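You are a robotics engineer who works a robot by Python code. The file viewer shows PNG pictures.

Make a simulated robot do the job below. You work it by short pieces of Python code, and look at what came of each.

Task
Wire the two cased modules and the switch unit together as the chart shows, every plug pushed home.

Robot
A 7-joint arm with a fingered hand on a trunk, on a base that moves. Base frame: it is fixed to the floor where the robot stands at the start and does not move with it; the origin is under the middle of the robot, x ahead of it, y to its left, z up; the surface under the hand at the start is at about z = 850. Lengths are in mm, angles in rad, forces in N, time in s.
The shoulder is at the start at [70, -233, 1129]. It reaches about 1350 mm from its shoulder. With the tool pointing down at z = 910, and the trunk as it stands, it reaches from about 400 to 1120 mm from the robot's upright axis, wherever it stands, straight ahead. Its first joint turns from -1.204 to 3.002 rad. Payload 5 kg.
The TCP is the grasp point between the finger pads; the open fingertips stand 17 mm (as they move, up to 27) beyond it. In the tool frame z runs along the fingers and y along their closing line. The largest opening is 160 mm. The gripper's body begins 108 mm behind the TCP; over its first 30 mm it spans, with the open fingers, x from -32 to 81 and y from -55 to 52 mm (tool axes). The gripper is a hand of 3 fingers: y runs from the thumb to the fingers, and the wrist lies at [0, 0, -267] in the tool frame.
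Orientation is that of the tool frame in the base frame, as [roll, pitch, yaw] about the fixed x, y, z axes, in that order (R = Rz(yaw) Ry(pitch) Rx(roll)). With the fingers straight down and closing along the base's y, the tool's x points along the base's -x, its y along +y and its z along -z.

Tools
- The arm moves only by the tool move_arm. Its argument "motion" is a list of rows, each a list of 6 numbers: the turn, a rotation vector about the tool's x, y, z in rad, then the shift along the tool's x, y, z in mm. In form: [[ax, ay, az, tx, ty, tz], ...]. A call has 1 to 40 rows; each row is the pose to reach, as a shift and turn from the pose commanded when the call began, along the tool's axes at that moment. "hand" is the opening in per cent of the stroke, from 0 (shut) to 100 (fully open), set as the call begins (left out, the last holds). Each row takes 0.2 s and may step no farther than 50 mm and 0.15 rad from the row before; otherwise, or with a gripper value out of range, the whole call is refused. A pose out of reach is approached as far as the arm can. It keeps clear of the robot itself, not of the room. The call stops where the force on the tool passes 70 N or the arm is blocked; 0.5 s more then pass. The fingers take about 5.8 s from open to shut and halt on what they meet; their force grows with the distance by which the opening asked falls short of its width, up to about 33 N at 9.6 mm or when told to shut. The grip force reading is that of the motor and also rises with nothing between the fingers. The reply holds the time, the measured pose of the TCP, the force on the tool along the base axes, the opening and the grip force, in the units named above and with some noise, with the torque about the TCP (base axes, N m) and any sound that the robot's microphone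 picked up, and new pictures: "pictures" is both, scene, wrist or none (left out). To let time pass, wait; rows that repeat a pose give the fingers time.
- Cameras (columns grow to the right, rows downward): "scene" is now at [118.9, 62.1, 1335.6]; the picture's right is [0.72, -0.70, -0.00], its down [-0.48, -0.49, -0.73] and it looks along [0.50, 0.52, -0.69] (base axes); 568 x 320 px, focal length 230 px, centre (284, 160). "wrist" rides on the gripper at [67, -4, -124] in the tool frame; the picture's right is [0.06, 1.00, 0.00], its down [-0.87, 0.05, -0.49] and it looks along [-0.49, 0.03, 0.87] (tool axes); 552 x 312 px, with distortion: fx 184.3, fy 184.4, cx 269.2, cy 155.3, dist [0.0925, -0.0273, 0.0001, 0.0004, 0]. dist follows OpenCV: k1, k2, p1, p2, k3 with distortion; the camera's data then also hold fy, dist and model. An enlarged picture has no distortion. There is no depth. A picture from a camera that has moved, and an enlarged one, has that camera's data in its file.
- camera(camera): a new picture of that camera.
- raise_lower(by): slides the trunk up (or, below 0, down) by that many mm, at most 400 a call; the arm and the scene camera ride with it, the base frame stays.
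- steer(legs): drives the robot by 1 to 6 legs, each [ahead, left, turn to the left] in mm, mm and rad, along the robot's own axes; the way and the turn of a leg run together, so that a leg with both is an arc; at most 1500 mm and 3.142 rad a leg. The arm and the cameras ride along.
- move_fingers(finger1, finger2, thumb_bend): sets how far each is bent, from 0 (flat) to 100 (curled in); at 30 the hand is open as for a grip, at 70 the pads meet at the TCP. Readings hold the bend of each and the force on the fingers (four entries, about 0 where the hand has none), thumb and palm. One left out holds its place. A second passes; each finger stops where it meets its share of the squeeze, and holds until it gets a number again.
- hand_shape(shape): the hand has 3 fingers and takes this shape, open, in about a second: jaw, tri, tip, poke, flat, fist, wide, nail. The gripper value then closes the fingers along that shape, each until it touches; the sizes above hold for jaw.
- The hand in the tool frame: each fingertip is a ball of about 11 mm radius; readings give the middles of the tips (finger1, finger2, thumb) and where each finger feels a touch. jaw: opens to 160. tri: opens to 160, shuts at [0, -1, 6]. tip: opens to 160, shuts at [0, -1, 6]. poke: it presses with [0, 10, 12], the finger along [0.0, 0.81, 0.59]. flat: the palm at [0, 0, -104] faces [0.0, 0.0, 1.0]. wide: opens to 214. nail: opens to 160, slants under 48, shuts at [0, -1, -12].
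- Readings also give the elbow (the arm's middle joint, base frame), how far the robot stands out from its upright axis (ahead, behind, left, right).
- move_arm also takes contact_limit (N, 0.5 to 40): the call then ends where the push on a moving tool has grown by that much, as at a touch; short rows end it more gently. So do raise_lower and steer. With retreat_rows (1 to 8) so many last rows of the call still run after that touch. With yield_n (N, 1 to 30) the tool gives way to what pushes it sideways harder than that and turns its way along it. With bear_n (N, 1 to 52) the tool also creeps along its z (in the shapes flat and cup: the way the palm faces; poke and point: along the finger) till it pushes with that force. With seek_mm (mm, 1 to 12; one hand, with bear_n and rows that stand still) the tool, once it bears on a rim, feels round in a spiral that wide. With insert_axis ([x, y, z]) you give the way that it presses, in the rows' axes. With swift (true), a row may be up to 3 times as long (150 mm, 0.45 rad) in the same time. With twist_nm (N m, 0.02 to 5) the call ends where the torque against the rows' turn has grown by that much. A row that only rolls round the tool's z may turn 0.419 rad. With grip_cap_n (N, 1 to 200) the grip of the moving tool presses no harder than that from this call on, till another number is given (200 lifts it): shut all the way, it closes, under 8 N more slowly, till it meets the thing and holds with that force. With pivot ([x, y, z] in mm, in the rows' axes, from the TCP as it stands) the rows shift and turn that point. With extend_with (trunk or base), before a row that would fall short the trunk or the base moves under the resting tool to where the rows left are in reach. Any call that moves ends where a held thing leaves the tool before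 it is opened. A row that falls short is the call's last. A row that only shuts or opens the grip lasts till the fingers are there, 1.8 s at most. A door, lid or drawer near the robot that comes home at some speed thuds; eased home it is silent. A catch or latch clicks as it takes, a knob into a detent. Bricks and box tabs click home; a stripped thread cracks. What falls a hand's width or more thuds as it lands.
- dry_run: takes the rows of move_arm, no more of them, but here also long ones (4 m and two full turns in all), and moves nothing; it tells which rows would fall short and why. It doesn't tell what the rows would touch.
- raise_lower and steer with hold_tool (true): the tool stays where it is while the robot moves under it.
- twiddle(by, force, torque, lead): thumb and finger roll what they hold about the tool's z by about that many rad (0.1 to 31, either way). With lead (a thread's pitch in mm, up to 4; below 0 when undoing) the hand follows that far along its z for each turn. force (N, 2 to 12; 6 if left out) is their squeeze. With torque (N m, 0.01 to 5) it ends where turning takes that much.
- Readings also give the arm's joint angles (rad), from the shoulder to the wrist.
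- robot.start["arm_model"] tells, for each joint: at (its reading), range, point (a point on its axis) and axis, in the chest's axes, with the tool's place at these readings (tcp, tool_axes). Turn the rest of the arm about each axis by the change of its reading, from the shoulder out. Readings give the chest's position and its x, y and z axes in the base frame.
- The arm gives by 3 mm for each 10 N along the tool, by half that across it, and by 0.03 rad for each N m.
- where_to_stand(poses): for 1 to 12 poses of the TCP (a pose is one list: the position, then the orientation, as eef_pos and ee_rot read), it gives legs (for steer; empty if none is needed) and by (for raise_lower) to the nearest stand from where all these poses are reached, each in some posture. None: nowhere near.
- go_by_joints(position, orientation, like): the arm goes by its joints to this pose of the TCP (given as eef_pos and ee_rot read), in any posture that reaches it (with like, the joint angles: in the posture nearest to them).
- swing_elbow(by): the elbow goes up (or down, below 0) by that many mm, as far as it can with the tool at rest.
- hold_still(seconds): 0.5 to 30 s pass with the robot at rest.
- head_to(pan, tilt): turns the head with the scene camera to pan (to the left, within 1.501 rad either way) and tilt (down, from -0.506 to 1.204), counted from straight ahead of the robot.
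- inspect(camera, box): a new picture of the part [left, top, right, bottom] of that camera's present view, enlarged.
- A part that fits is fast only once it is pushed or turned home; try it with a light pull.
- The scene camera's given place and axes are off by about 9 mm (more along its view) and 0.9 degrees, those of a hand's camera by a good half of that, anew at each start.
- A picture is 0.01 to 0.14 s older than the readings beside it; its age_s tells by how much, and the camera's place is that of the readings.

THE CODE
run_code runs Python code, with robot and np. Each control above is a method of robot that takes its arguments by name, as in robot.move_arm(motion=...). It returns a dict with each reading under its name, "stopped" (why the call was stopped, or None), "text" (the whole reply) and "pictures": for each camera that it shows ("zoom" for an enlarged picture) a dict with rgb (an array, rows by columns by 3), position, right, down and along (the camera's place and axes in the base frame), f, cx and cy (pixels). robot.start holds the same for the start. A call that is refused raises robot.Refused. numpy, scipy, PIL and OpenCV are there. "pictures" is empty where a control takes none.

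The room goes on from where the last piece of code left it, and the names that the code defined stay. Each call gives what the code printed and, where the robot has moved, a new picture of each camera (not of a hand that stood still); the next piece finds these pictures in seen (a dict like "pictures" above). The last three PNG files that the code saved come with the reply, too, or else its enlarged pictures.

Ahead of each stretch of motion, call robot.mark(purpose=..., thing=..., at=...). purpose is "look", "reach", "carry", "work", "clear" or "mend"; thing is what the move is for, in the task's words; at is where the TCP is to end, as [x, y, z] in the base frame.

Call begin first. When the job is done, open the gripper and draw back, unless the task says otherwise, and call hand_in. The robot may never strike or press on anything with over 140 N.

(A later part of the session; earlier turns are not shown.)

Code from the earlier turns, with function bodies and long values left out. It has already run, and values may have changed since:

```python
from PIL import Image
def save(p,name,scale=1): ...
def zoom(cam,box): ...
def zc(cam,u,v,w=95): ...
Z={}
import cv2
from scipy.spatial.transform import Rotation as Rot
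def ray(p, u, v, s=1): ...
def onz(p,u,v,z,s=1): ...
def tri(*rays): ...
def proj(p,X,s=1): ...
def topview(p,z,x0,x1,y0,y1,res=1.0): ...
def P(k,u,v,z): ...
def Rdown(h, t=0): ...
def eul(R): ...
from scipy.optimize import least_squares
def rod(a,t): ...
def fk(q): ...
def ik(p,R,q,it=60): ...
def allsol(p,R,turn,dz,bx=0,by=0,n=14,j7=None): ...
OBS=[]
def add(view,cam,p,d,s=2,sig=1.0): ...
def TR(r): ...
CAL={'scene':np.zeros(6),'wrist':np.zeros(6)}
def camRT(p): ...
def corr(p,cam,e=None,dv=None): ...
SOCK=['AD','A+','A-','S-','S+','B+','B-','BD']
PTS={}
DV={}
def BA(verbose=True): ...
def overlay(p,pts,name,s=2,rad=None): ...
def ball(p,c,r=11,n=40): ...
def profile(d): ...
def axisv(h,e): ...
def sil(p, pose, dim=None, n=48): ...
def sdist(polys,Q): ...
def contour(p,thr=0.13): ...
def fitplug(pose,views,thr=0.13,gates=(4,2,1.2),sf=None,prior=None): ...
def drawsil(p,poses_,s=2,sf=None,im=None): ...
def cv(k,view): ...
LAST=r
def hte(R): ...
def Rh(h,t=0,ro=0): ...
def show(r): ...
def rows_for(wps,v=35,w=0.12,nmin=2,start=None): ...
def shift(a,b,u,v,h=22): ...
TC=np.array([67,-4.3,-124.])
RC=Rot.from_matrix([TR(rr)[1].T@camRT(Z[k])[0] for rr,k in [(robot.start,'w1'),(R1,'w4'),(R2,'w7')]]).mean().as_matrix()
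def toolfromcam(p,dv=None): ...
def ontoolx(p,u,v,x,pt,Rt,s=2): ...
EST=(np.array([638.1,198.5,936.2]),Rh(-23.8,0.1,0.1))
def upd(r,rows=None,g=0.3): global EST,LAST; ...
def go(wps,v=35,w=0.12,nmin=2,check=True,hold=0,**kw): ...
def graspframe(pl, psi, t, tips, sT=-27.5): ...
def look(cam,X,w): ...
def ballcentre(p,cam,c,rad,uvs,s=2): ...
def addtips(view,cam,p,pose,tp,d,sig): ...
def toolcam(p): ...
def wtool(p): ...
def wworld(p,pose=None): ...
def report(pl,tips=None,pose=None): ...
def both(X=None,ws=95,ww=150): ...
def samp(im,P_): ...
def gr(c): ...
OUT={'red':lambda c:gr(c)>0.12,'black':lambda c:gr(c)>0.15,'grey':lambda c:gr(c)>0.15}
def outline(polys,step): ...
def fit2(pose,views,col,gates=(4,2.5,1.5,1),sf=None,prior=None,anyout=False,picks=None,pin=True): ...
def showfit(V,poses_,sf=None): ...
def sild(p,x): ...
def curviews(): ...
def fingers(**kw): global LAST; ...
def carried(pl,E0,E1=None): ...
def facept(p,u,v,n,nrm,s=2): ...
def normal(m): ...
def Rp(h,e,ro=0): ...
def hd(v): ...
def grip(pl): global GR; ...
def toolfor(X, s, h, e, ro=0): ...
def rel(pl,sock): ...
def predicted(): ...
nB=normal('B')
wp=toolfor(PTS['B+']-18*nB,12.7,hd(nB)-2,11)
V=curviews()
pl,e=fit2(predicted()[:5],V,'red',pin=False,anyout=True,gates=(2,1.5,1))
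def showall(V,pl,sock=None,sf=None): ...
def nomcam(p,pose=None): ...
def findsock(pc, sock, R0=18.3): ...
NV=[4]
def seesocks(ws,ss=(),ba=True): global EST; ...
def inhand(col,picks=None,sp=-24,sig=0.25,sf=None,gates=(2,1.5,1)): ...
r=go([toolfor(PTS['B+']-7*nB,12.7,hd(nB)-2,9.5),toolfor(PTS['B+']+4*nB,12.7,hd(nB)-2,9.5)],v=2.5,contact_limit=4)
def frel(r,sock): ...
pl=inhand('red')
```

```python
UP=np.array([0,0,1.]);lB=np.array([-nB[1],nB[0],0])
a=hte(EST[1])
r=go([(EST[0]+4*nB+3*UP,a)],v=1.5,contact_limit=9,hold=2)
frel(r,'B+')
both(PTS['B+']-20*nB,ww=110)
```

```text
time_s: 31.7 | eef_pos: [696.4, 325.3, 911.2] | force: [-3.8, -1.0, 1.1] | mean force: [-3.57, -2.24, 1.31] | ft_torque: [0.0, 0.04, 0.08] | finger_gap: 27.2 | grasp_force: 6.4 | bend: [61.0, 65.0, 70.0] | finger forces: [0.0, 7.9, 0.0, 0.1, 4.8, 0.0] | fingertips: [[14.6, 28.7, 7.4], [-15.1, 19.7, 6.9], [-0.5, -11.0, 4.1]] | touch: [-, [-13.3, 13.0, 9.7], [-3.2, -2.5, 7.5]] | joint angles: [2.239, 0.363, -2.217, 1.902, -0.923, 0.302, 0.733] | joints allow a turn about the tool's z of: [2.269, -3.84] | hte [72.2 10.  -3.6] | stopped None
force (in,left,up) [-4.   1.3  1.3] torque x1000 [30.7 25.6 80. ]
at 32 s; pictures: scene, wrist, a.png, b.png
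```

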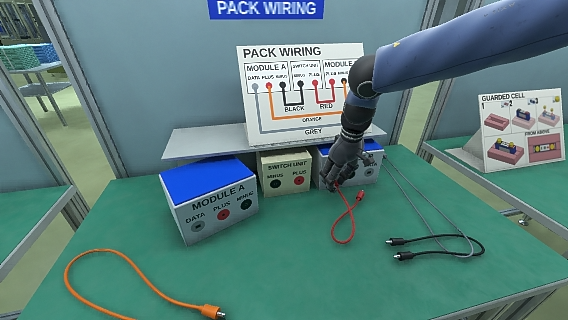

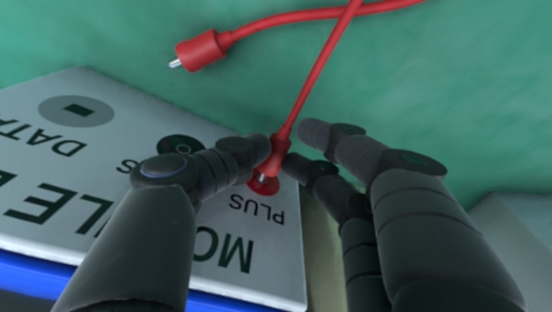

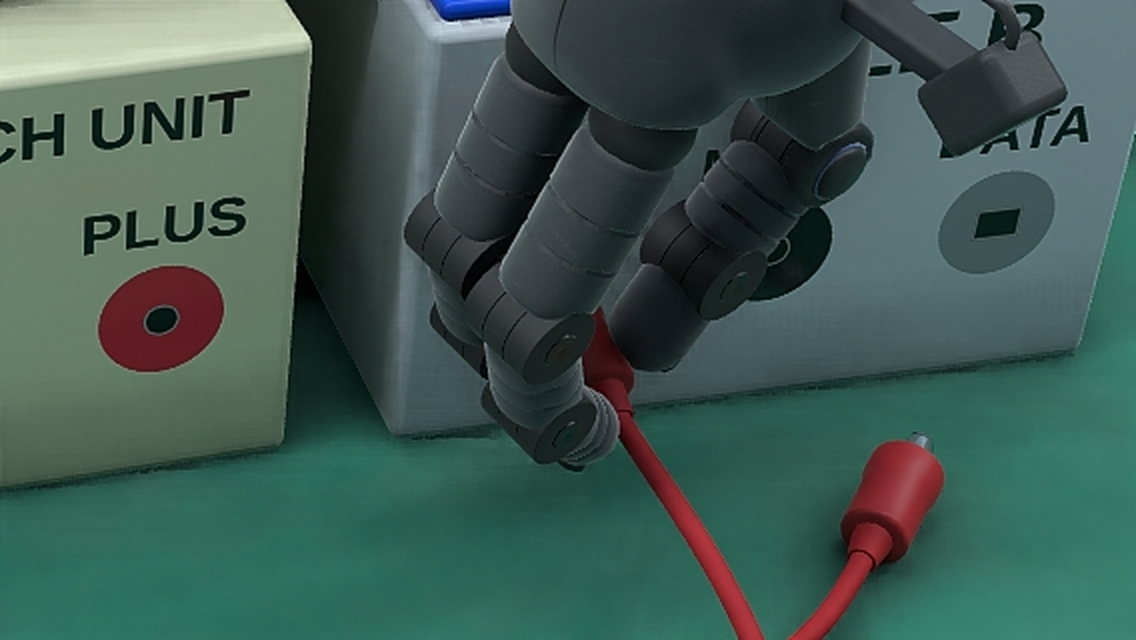

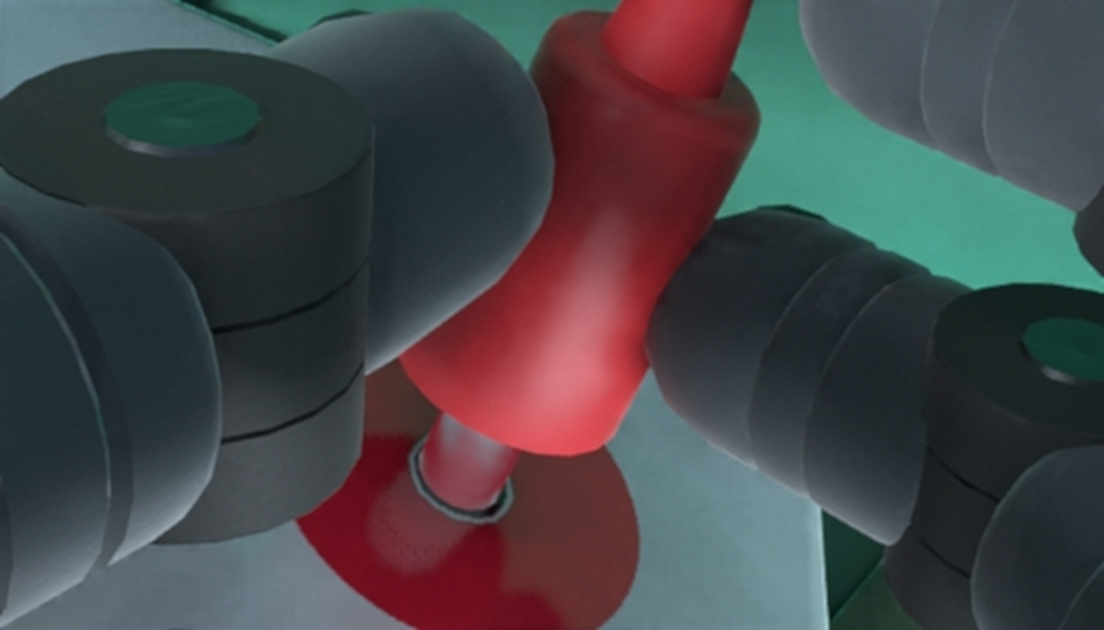

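```python
def fixpose(sock):
    # shift the tool estimate so that the wrist camera sees the socket where it is
    global EST
    p=look('wrist',PTS[sock],140);uv,off,rad,inl=findsock(wworld(p),sock,18.0);n=normal(sock[0]);l=np.array([-n[1],n[0],0]);print('socket seen off',off,rad,inl)
    if inl>25: EST=(EST[0]-off[0]*l-off[1]*UP,EST[1])
def inhole(sock,col,p0,sf=None,views=(0,1),st=12.7,gates=(3,2,1.5,1),picks=None):
    n=normal(sock[0]);l=np.array([-n[1],n[0],0]);V=[curviews()[i] for i in views]
    def pr(x):
        t=x[:3]+st*axisv(*x[3:5])-PTS[sock];return np.repeat([t@l/1.0,t[2]/1.0],40)
    pl,e=fit2(p0,V,col,pin=False,gates=gates,sf=sf,prior=pr,picks=picks);rel(pl,sock);return pl
fixpose('BD');fixpose('B+')
both(PTS['B+']-28*nB)
pl=inhole('B+','red',np.r_[PTS['B+']-13*axisv(55,8),55,8]);report(pl);showall(curviews(),pl,'B+')
```

```text
socket seen off [-1.8 -1. ] 18.24 91
socket seen off [0.9 0.5] 17.88 55
tip centre (in,left,up) [ 1.  -0.1 -0.1] collar [-11.4  -0.8  -2.4] yaw 3.3 elev 10.8
plug [706.7 349.7 902.7  53.5  10.8] psi 18.5 tips (s,lat,up) [[-46.8, 15.5, 5.9], [-15.8, 16.3, 6.1], [-20.0, -17.4, 9.1]]
at 32 s; pictures: a.png, b.png
```

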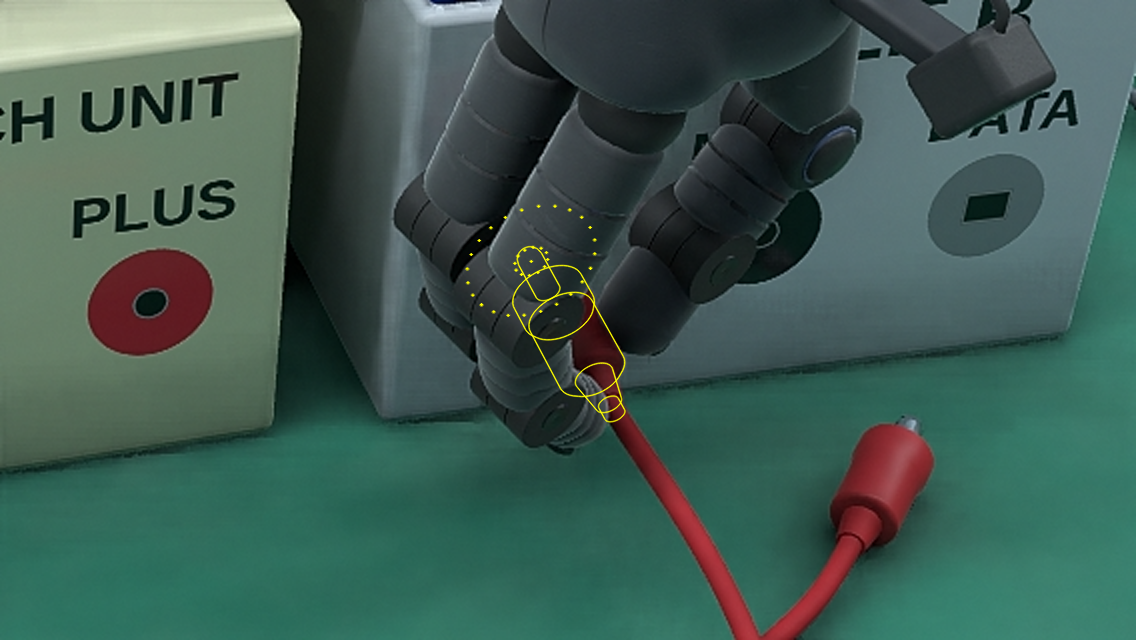

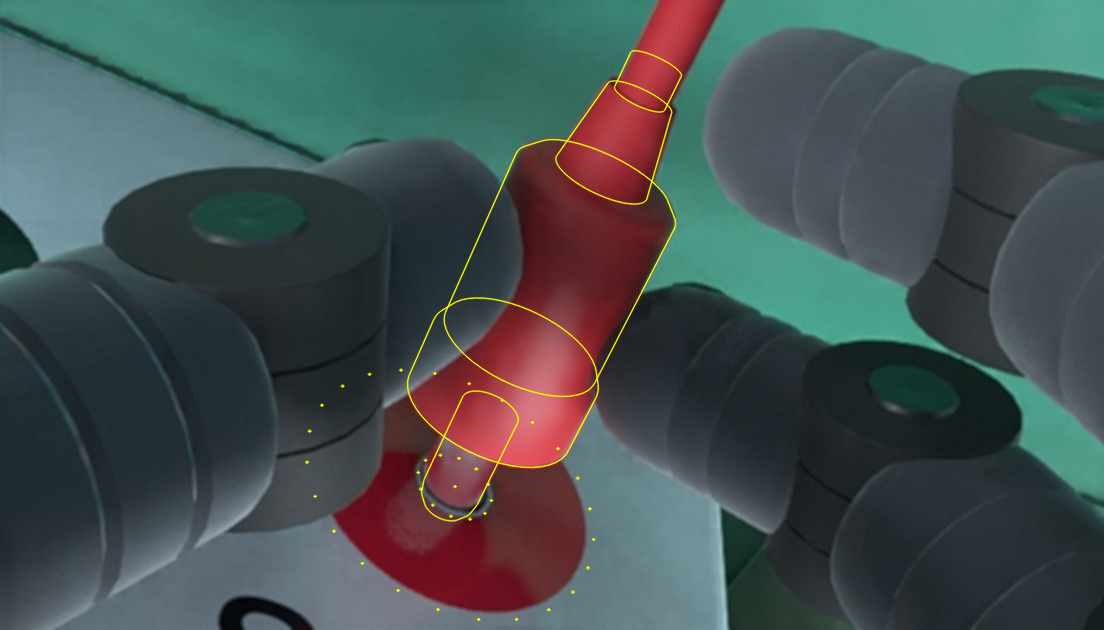

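```python
def gpose(pl,psi=4,t=3,sT=-24,up=0,lat=0,zt=5.5):
    Rw=Rp(*pl[3:5]);R=Rw@Rp(0,t)@Rh(psi)
    c=pl[:3]+Rw@[sT-17.5*np.sin(np.radians(psi)),lat,up]
    return c-R@[0,-0.5,zt],hte(R)
wp=gpose(pl,4,3,-24,-1);print(wp,EST[0])
robot.mark(purpose='mend',thing='red plug in module B PLUS: grip anew',at=wp[0].tolist())
rows=[[0]*6]*3+rows_for([wp],v=4,w=0.07,start=EST)
r=upd(robot.move_arm(motion=rows,hand=22,grip_cap_n=200),rows)
both(PTS['B+']-28*nB)
```

```text
(array([690.9, 329.2, 902.4]), array([57.6, 13.7, -1. ])) [697.  324.7 911.2]
time_s: 34.8 | eef_pos: [691.0, 329.0, 902.5] | force: [0.1, 0.1, 0.4] | ft_torque: [0.0, 0.03, -0.05] | finger_gap: 35.0 | grasp_force: 0.0 | bend: [61.0, 61.0, 61.0] | finger forces: [0.0, 0.0, 0.0, 0.0, 0.0, 0.0] | fingertips: [[14.7, 28.1, 6.7], [-15.1, 28.5, 6.9], [-0.4, -30.0, 4.3]] | joint angles: [2.206, 0.394, -2.173, 1.944, -0.934, 0.208, 0.998] | joints allow a turn about the tool's z of: [2.094, -4.014] | hte [57.8 13.8 -1.2] | stopped None
at 35 s; pictures: scene, wrist, a.png, b.png
```

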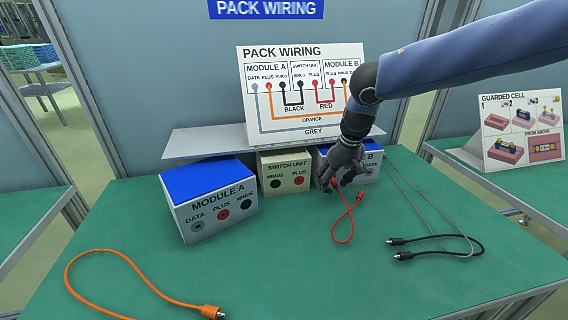

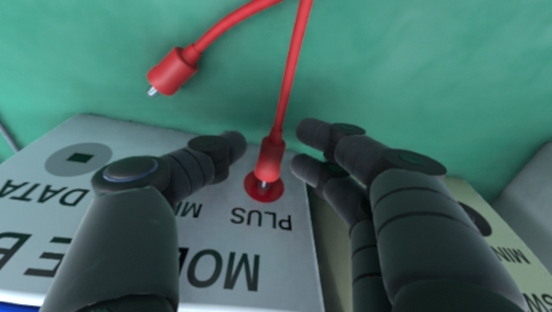

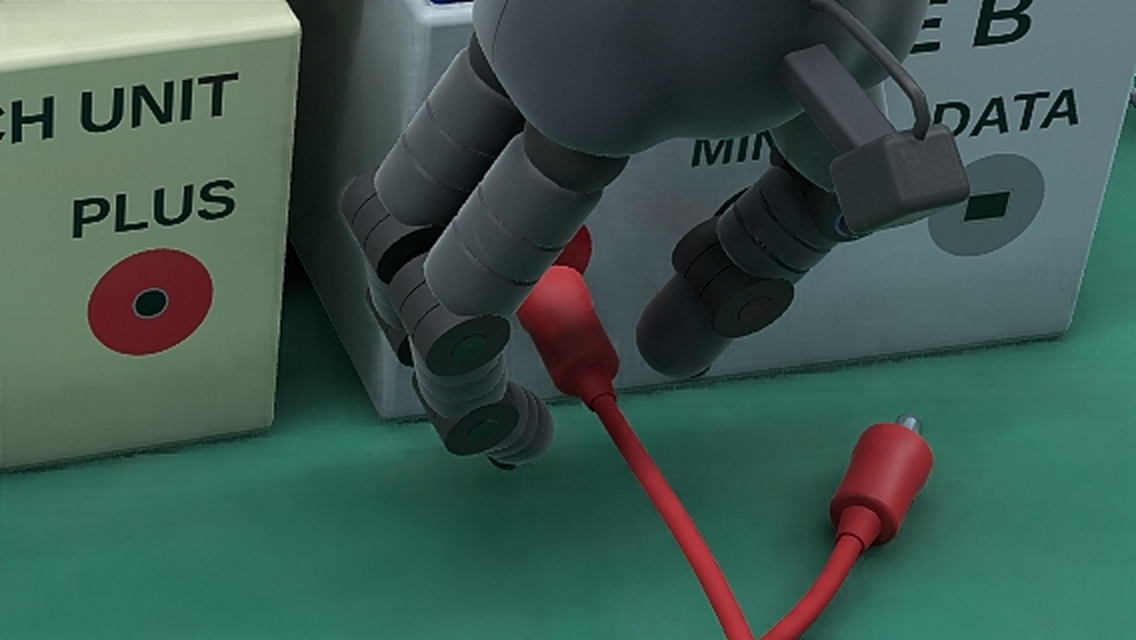

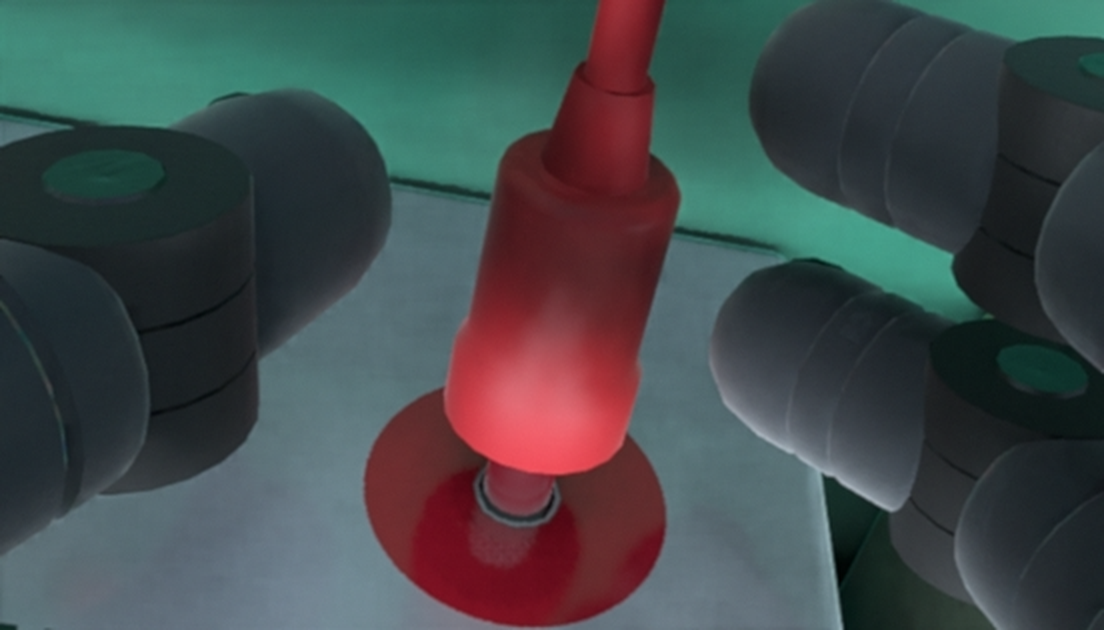

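```python
seesocks(['B+'],['A+','S-','S+'])
fixpose('B+')
pl=inhole('B+','red',np.r_[PTS['B+']-12*axisv(50,5),50,5]);report(pl);showall(curviews(),pl,'B+')
```

```text
wrist B+ [1.1 0.3] 17.99 75
scene A+ [-0.2  0.3] 18.05 90
scene S- [-0.1  0.1] 18.01 87
scene S+ [0.1 0.2] 18.01 86
{'B+': [-0.3, 0.2, 0.1]} dv [-0.6 -0.2  0.   0.1 -0.2  0. ] [713.1 359.2 905.3]
socket seen off [0.3 0.1] 18.04 77
tip centre (in,left,up) [ 0.2 -0.2  0.1] collar [-12.3  -0.3  -2. ] yaw 0.5 elev 9.5
plug [705.5 349.6 903.2  50.7   9.5] psi 6.9 tips (s,lat,up) [[-42.2, 24.3, -4.5], [-12.8, 28.2, -2.5], [-20.6, -31.6, -1.0]]
at 35 s; pictures: a.png, b.png
```

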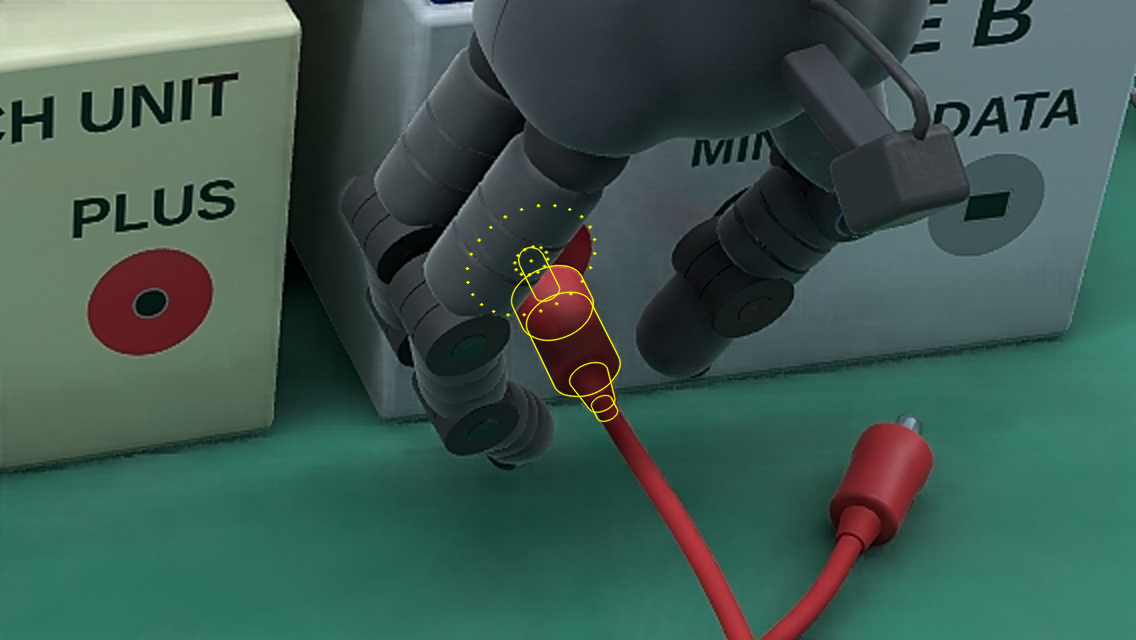

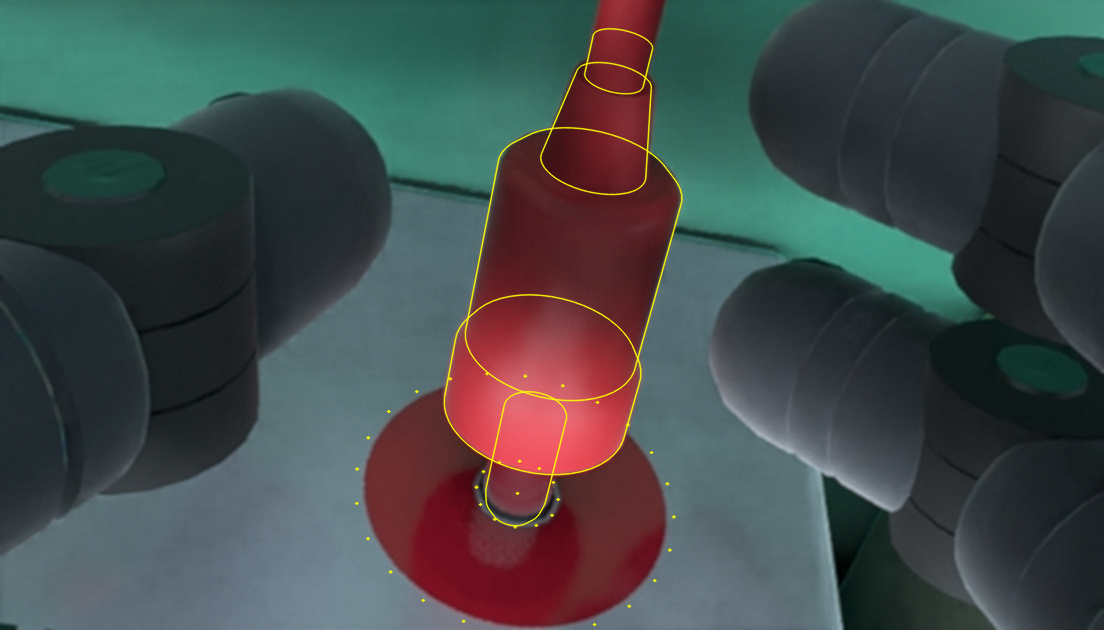

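```python
wp=gpose(pl,4,4,-24,-1)
r=go([wp],hold=4,hand=0);frel(r,'B+')
both(PTS['B+']-28*nB)
pl=inhole('B+','red',pl);report(pl);showall(curviews(),pl,'B+')
```

```text
time_s: 36.5 | eef_pos: [688.6, 330.6, 903.4] | force: [0.4, -1.1, 0.5] | mean force: [-0.21, -0.36, -0.12] | ft_torque: [-0.03, 0.0, -0.1] | finger_gap: 13.0 | grasp_force: 32.5 | bend: [70.0, 68.0, 66.0] | finger forces: [11.6, 12.2, 0.0, 0.0, 25.6, 0.0] | fingertips: [[15.2, 11.5, 6.2], [-14.7, 16.1, 5.6], [-0.5, -18.4, 4.6]] | touch: [[15.0, 4.0, 5.0], [-15.2, 8.0, 5.7], [-0.8, -10.2, 4.9]] | joint angles: [2.211, 0.386, -2.175, 1.946, -0.937, 0.209, 1.056] | joints allow a turn about the tool's z of: [2.094, -4.189] | hte [54.9 13.6 -1. ] | stopped None
force (in,left,up) [-0.4 -0.1 -0.1] torque x1000 [ -19.2   23.1 -100. ]
tip centre (in,left,up) [-0.9  0.   0. ] collar [-13.5  -0.3  -2. ] yaw 1.3 elev 9.2
plug [704.7 348.7 903.2  51.6   9.2] psi 3.3 tips (s,lat,up) [[-39.6, 11.6, -3.4], [-10.1, 17.9, -0.5], [-22.4, -17.3, -0.3]]
at 36 s; pictures: scene, wrist, a.png, b.png
```

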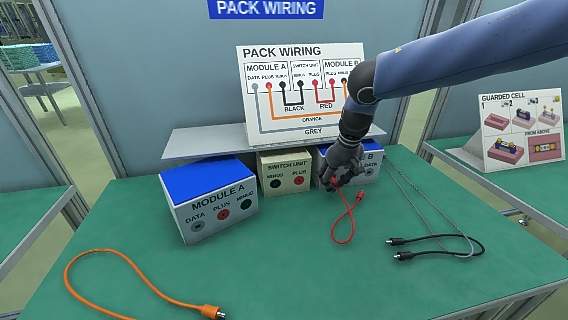

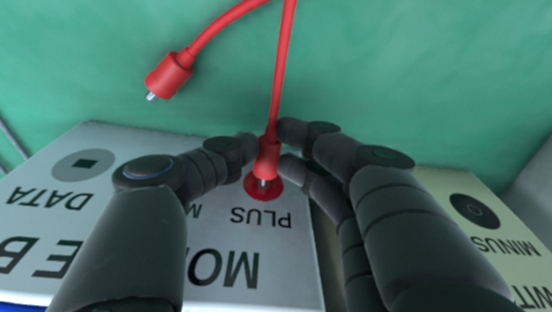

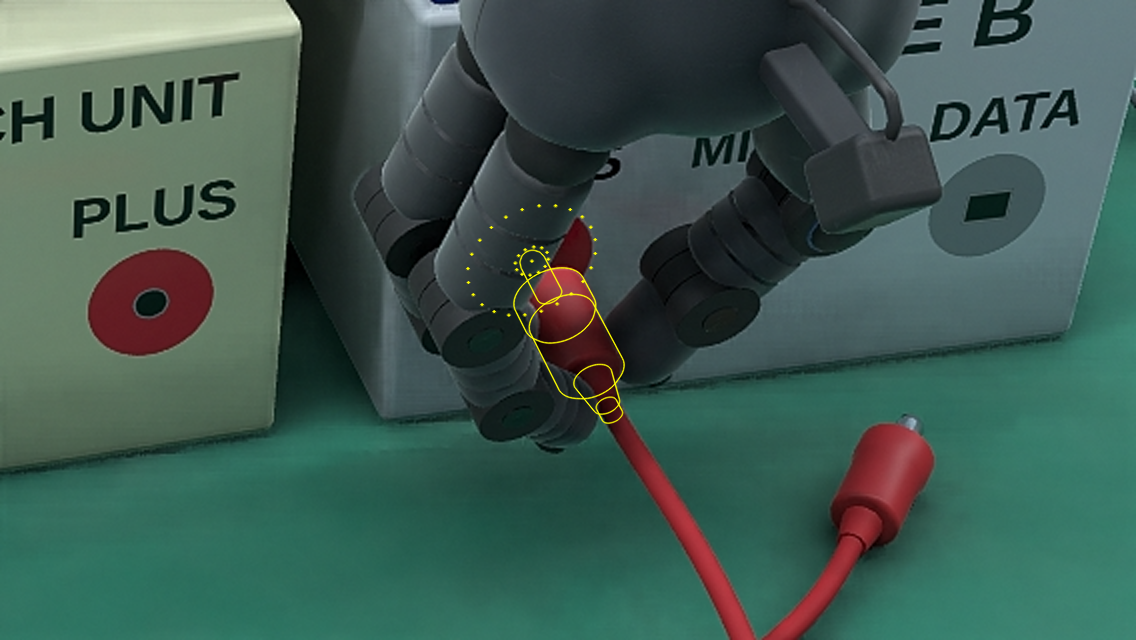

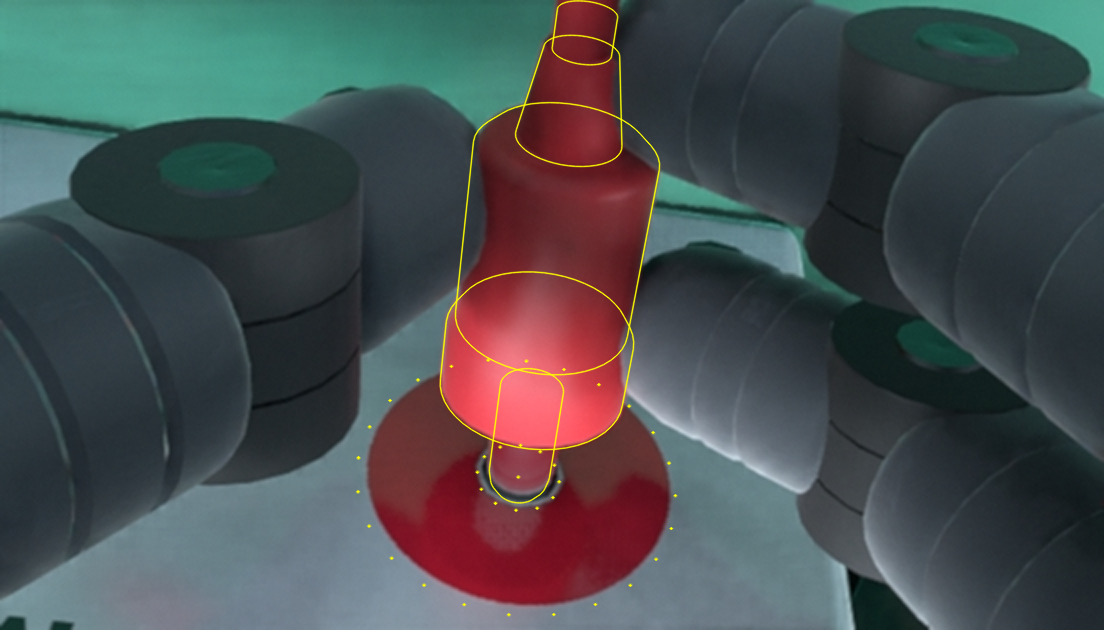

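```python
fixpose('B+');pl=inhole('B+','red',pl);grip(pl)
robot.mark(purpose='work',thing='push the red plug home in module B PLUS',at=toolfor(PTS['B+'],0,hd(nB),0)[0].tolist())
tipc=pl[:3]+12.7*axisv(*pl[3:5])
r=go([toolfor(tipc,12.7,hd(nB),0.5),toolfor(PTS['B+']+3*nB,0,hd(nB),0.5)],v=2,w=0.05,contact_limit=16,hold=2);frel(r,'B+')
fixpose('B+');both(PTS['B+']-20*nB)
pl=inhole('B+','red',predicted()[:5]);report(pl);showall(curviews(),pl,'B+');save(Z['t2'],'c.png',2)
```

```text
socket seen off [ 0.2 -0.5] 18.1 74
tip centre (in,left,up) [-0.6 -0.  -0. ] collar [-13.1  -0.4  -2.1] yaw 1.5 elev 9.4
time_s: 40.2 | eef_pos: [694.0, 337.6, 909.1] | force: [2.4, 1.1, 1.4] | ft_torque: [0.06, -0.01, -0.03] | finger_gap: 13.4 | grasp_force: 33.4 | bend: [70.0, 68.0, 66.0] | finger forces: [13.9, 15.7, 0.0, 0.0, 32.3, 0.0] | fingertips: [[15.2, 11.5, 6.2], [-14.7, 16.1, 5.6], [-0.5, -18.4, 4.6]] | touch: [[14.3, 3.7, 4.4], [-15.3, 8.2, 5.0], [-0.8, -10.7, 5.6]] | joint angles: [2.194, 0.314, -2.173, 1.805, -1.018, 0.408, 1.012] | joints allow a turn about the tool's z of: [2.094, -4.189] | stopped in row 16: the force on the tool changed by as much as was asked; the commanded pose now lies on the row's line, as far along as the tool got | hte [53.   4.8 -0.1] | stopped stopped in row 16: the force on the tool changed by as much as was asked; the commanded pose now lies on the row's line, as far along as the tool got
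force (in,left,up) [ 2.4 -1.1  1.4] torque x1000 [ 30.7 -52.5 -30. ]
socket seen off [-0.1 -2.6] 18.44 57
tip centre (in,left,up) [9.8 0.2 0. ] collar [-2.9  0.3 -0.2] yaw -0.3 elev 1.0
plug [711.  357.1 905.1  49.9   1. ] psi 3.1 tips (s,lat,up) [[-41.2, 11.2, -0.2], [-11.7, 17.5, 2.4], [-24.0, -17.8, 2.5]]
at 40 s; pictures: scene, wrist, a.png, b.png, c.png
```

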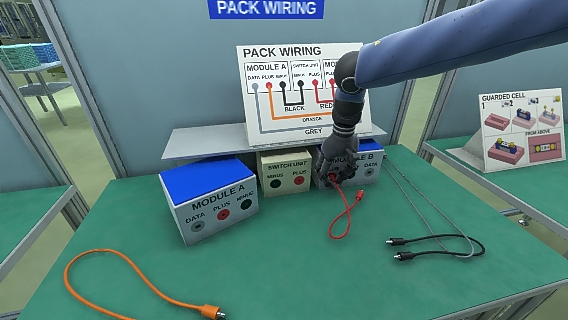

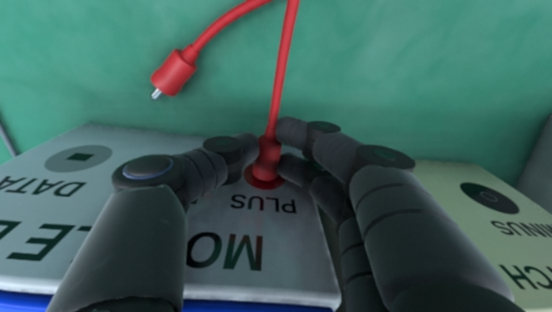

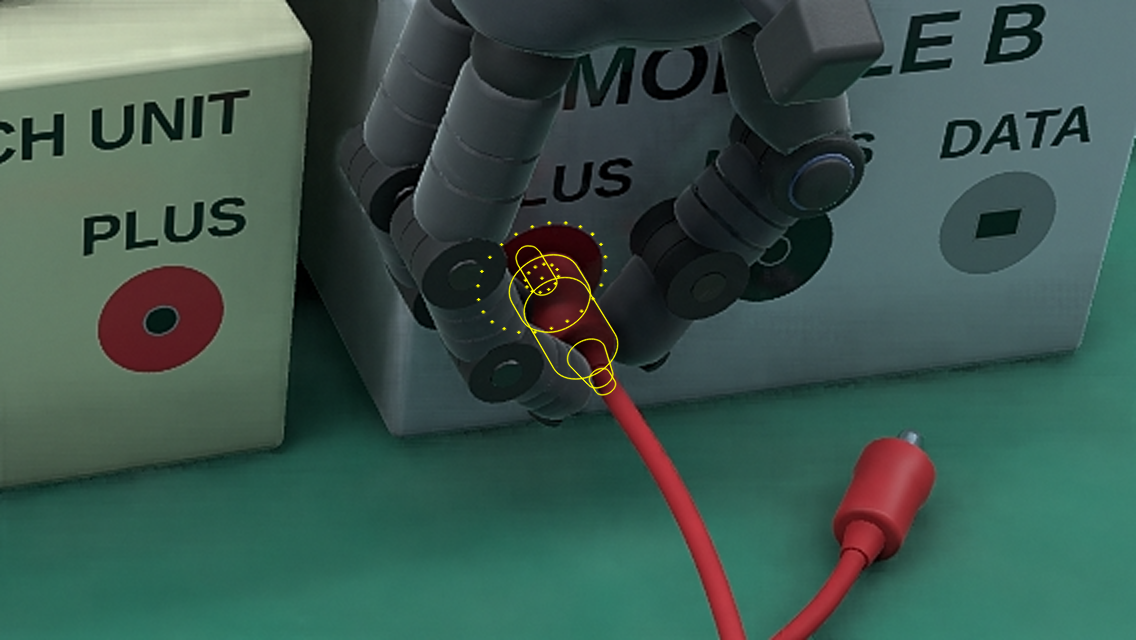

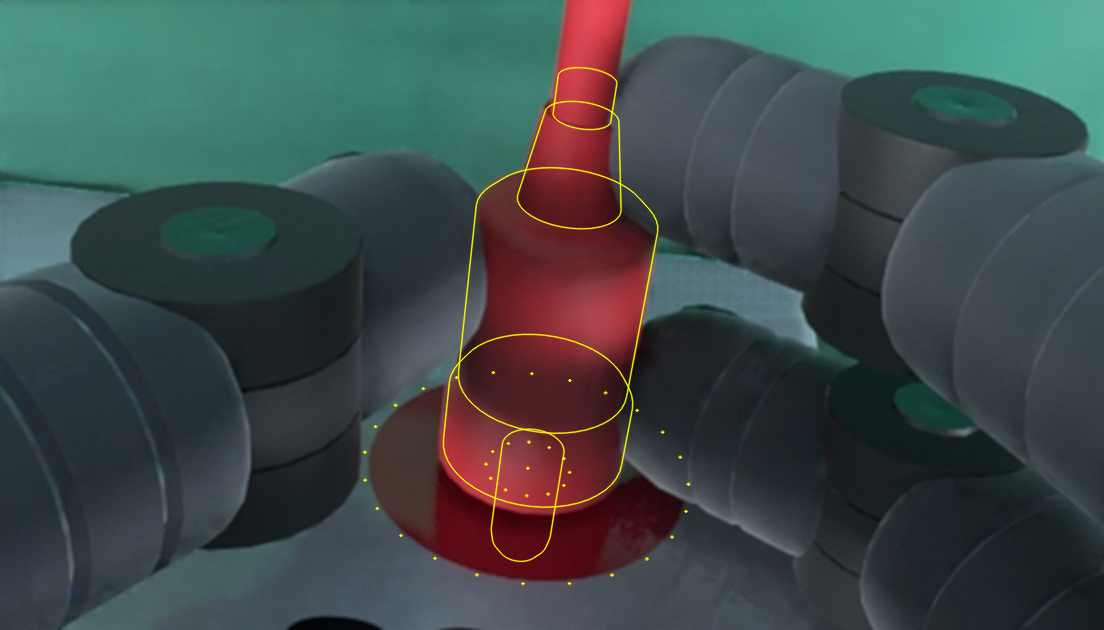

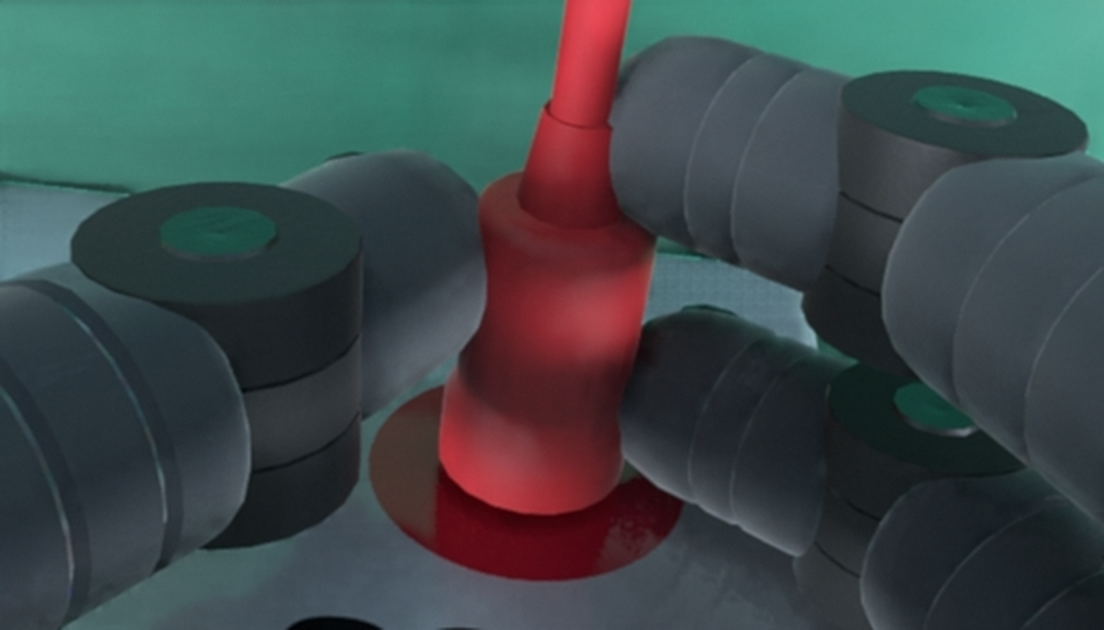

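```python
def locate(socks,apply=True):
    # correct the tool estimate from sockets seen by the wrist camera
    global EST
    E0=TR(LAST);ob=[]
    for s_ in socks:
        p=look('wrist',PTS[s_],140);uv,off,rad,inl=findsock(wworld(p),s_,18.0);print('  ',s_,off,rad,inl)
        if inl>35:ob.append((p,s_,uv,0.5 if inl>70 else 1.2))
    mk=lambda x:(E0[0]+x[:3],Rot.from_rotvec(x[3:]*1e-3).as_matrix()@E0[1])
    s=least_squares(lambda x:np.concatenate([(proj(wworld(p,mk(x)),PTS[s_])[0]-uv)/sg for p,s_,uv,sg in ob]+[x[:3]/1.0,x[3:]/3]),np.zeros(6))
    print('tool minus reading',s.x,'cost',round(s.cost,1))
    if apply:EST=mk(s.x)
def depth(sock,col,picks=None,sf=None,g0=-2,anyout=True,views=(1,)):
    n=normal(sock[0]);l=np.array([-n[1],n[0],0]);V=[curviews()[i] for i in views]
    def pr(x):
        t=x[:3]+6*axisv(*x[3:5])-PTS[sock];return np.repeat([t@l/0.5,t[2]/0.1],100)
    p0=np.r_[PTS[sock]+g0*n,hd(n),0]
    pl,e=fit2(np.r_[p0,0] if sf else p0,V,col,pin=False,gates=(2.5,1.5,1,0.7),sf=sf,prior=pr,picks=picks,anyout=anyout);rel(pl,sock);return pl
locate(['BD','B+','S-'])
pl=depth('B+','red');report(pl);showall(curviews(),pl,'B+')
```

```text
BD [-3.4 -0.2] 18.51 90
   B+ [ 0. -0.] 18.44 59
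   S- [3.3 0.8] 18.3 90
tool minus reading [ 1.2  1.8 -0.2 -0.4 -0.5  1.6] cost 2.7
tip centre (in,left,up) [10.8 -0.   0.2] collar [-1.9  0.1 -0.2] yaw -0.6 elev 1.9
plug [711.8 357.8 905.1  49.7   1.9] psi 3.5 tips (s,lat,up) [[-40.1, 11.4, -2.4], [-10.6, 17.8, -0.3], [-22.8, -17.5, 0.0]]
at 40 s; pictures: a.png, b.png
```

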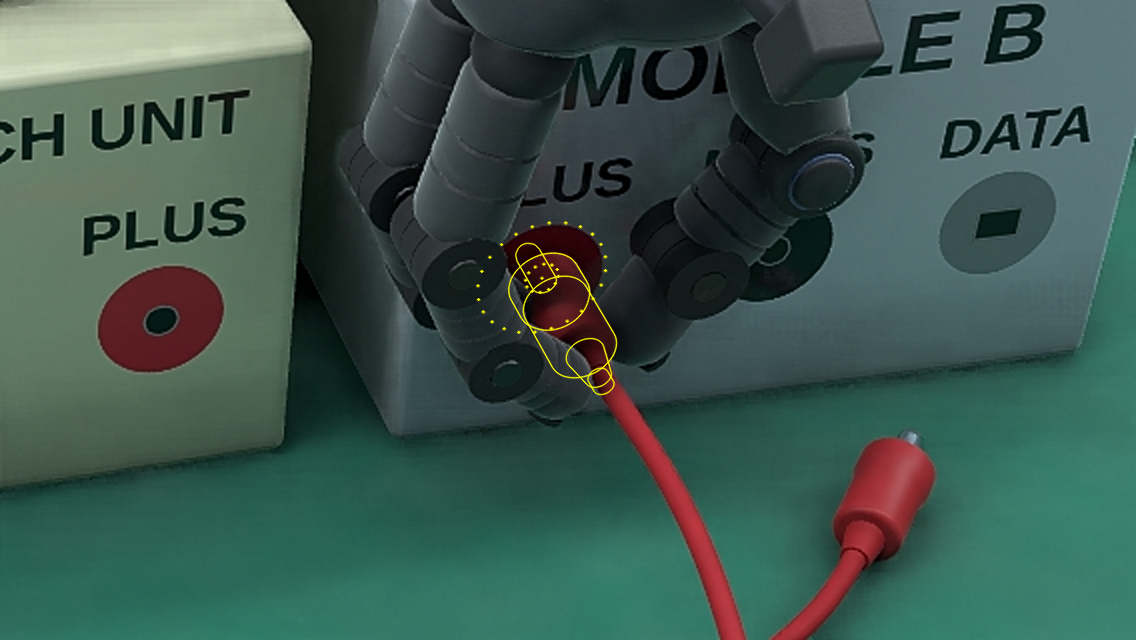

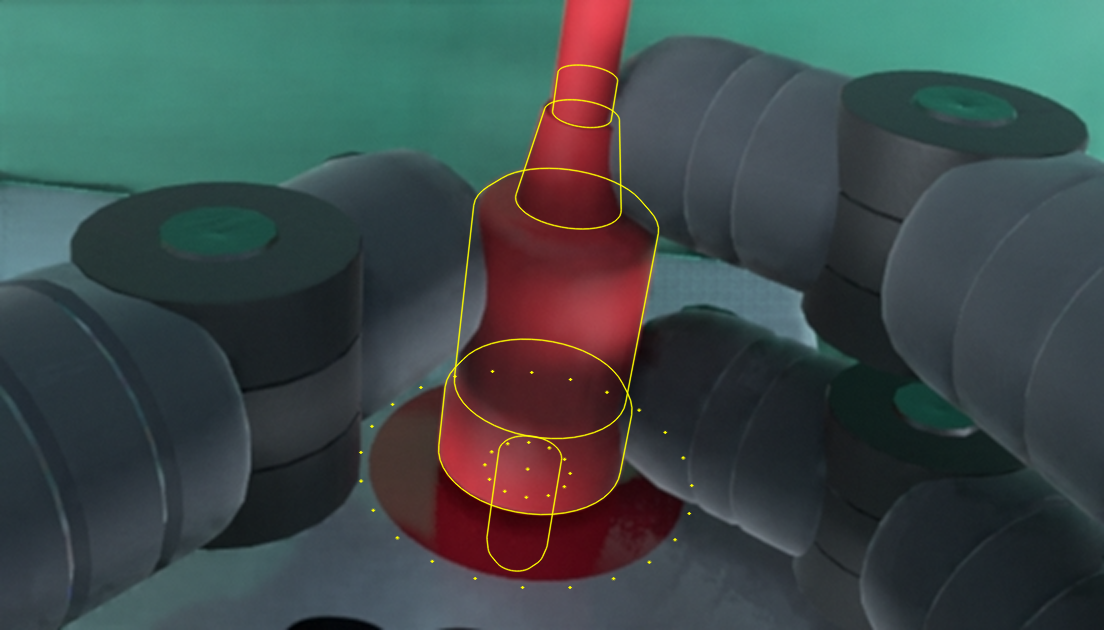

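```python
EST=TR(LAST)
r=go([(EST[0]+7*nB,hte(EST[1]))],v=2,contact_limit=32,hold=2);frel(r,'B+')
E_cmd=EST
both(PTS['B+']-20*nB)
locate(['BD','B+','S-'])
pl=depth('B+','red',g0=-1);report(pl);showall(curviews(),pl,'B+');save(Z['t2'],'c.png',2)
```

```text
time_s: 42.0 | eef_pos: [697.0, 341.4, 908.9] | force: [-6.9, -11.2, 0.3] | mean force: [-6.94, -10.64, 2.12] | ft_torque: [-0.04, 0.01, -0.08] | finger_gap: 13.4 | grasp_force: 33.2 | bend: [70.0, 68.0, 66.0] | finger forces: [14.5, 16.5, 0.1, 0.0, 33.0, 0.0] | fingertips: [[15.2, 11.5, 6.2], [-14.7, 16.1, 5.6], [-0.5, -18.4, 4.6]] | touch: [[14.0, 4.2, 4.6], [-15.0, 8.7, 5.7], [-0.4, -11.2, 4.6]] | joint angles: [2.189, 0.307, -2.173, 1.789, -1.023, 0.419, 1.004] | joints allow a turn about the tool's z of: [2.094, -4.189] | heard: snap | hte [53.   4.4 -0.3] | stopped None
force (in,left,up) [-12.6  -1.5   2.1] torque x1000 [-17.9  37.1 -80. ]
   BD [1.8 1.9] 17.77 91
   B+ [-0.3  2.1] 17.68 57
   S- [-4.5  2.7] 17.54 90
tool minus reading [-0.3 -0.1  0.2  0.9  1.   3. ] cost 0.9
tip centre (in,left,up) [12.7 -0.1  0.2] collar [ 0.   0.1 -0.2] yaw -0.5 elev 1.5
plug [713.1 359.2 905.1  49.7   1.5] psi 3.5 tips (s,lat,up) [[-39.7, 11.4, -2.3], [-10.2, 17.8, -0.2], [-22.3, -17.5, 0.1]]
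at 42 s; pictures: scene, wrist, a.png, b.png, c.png
```

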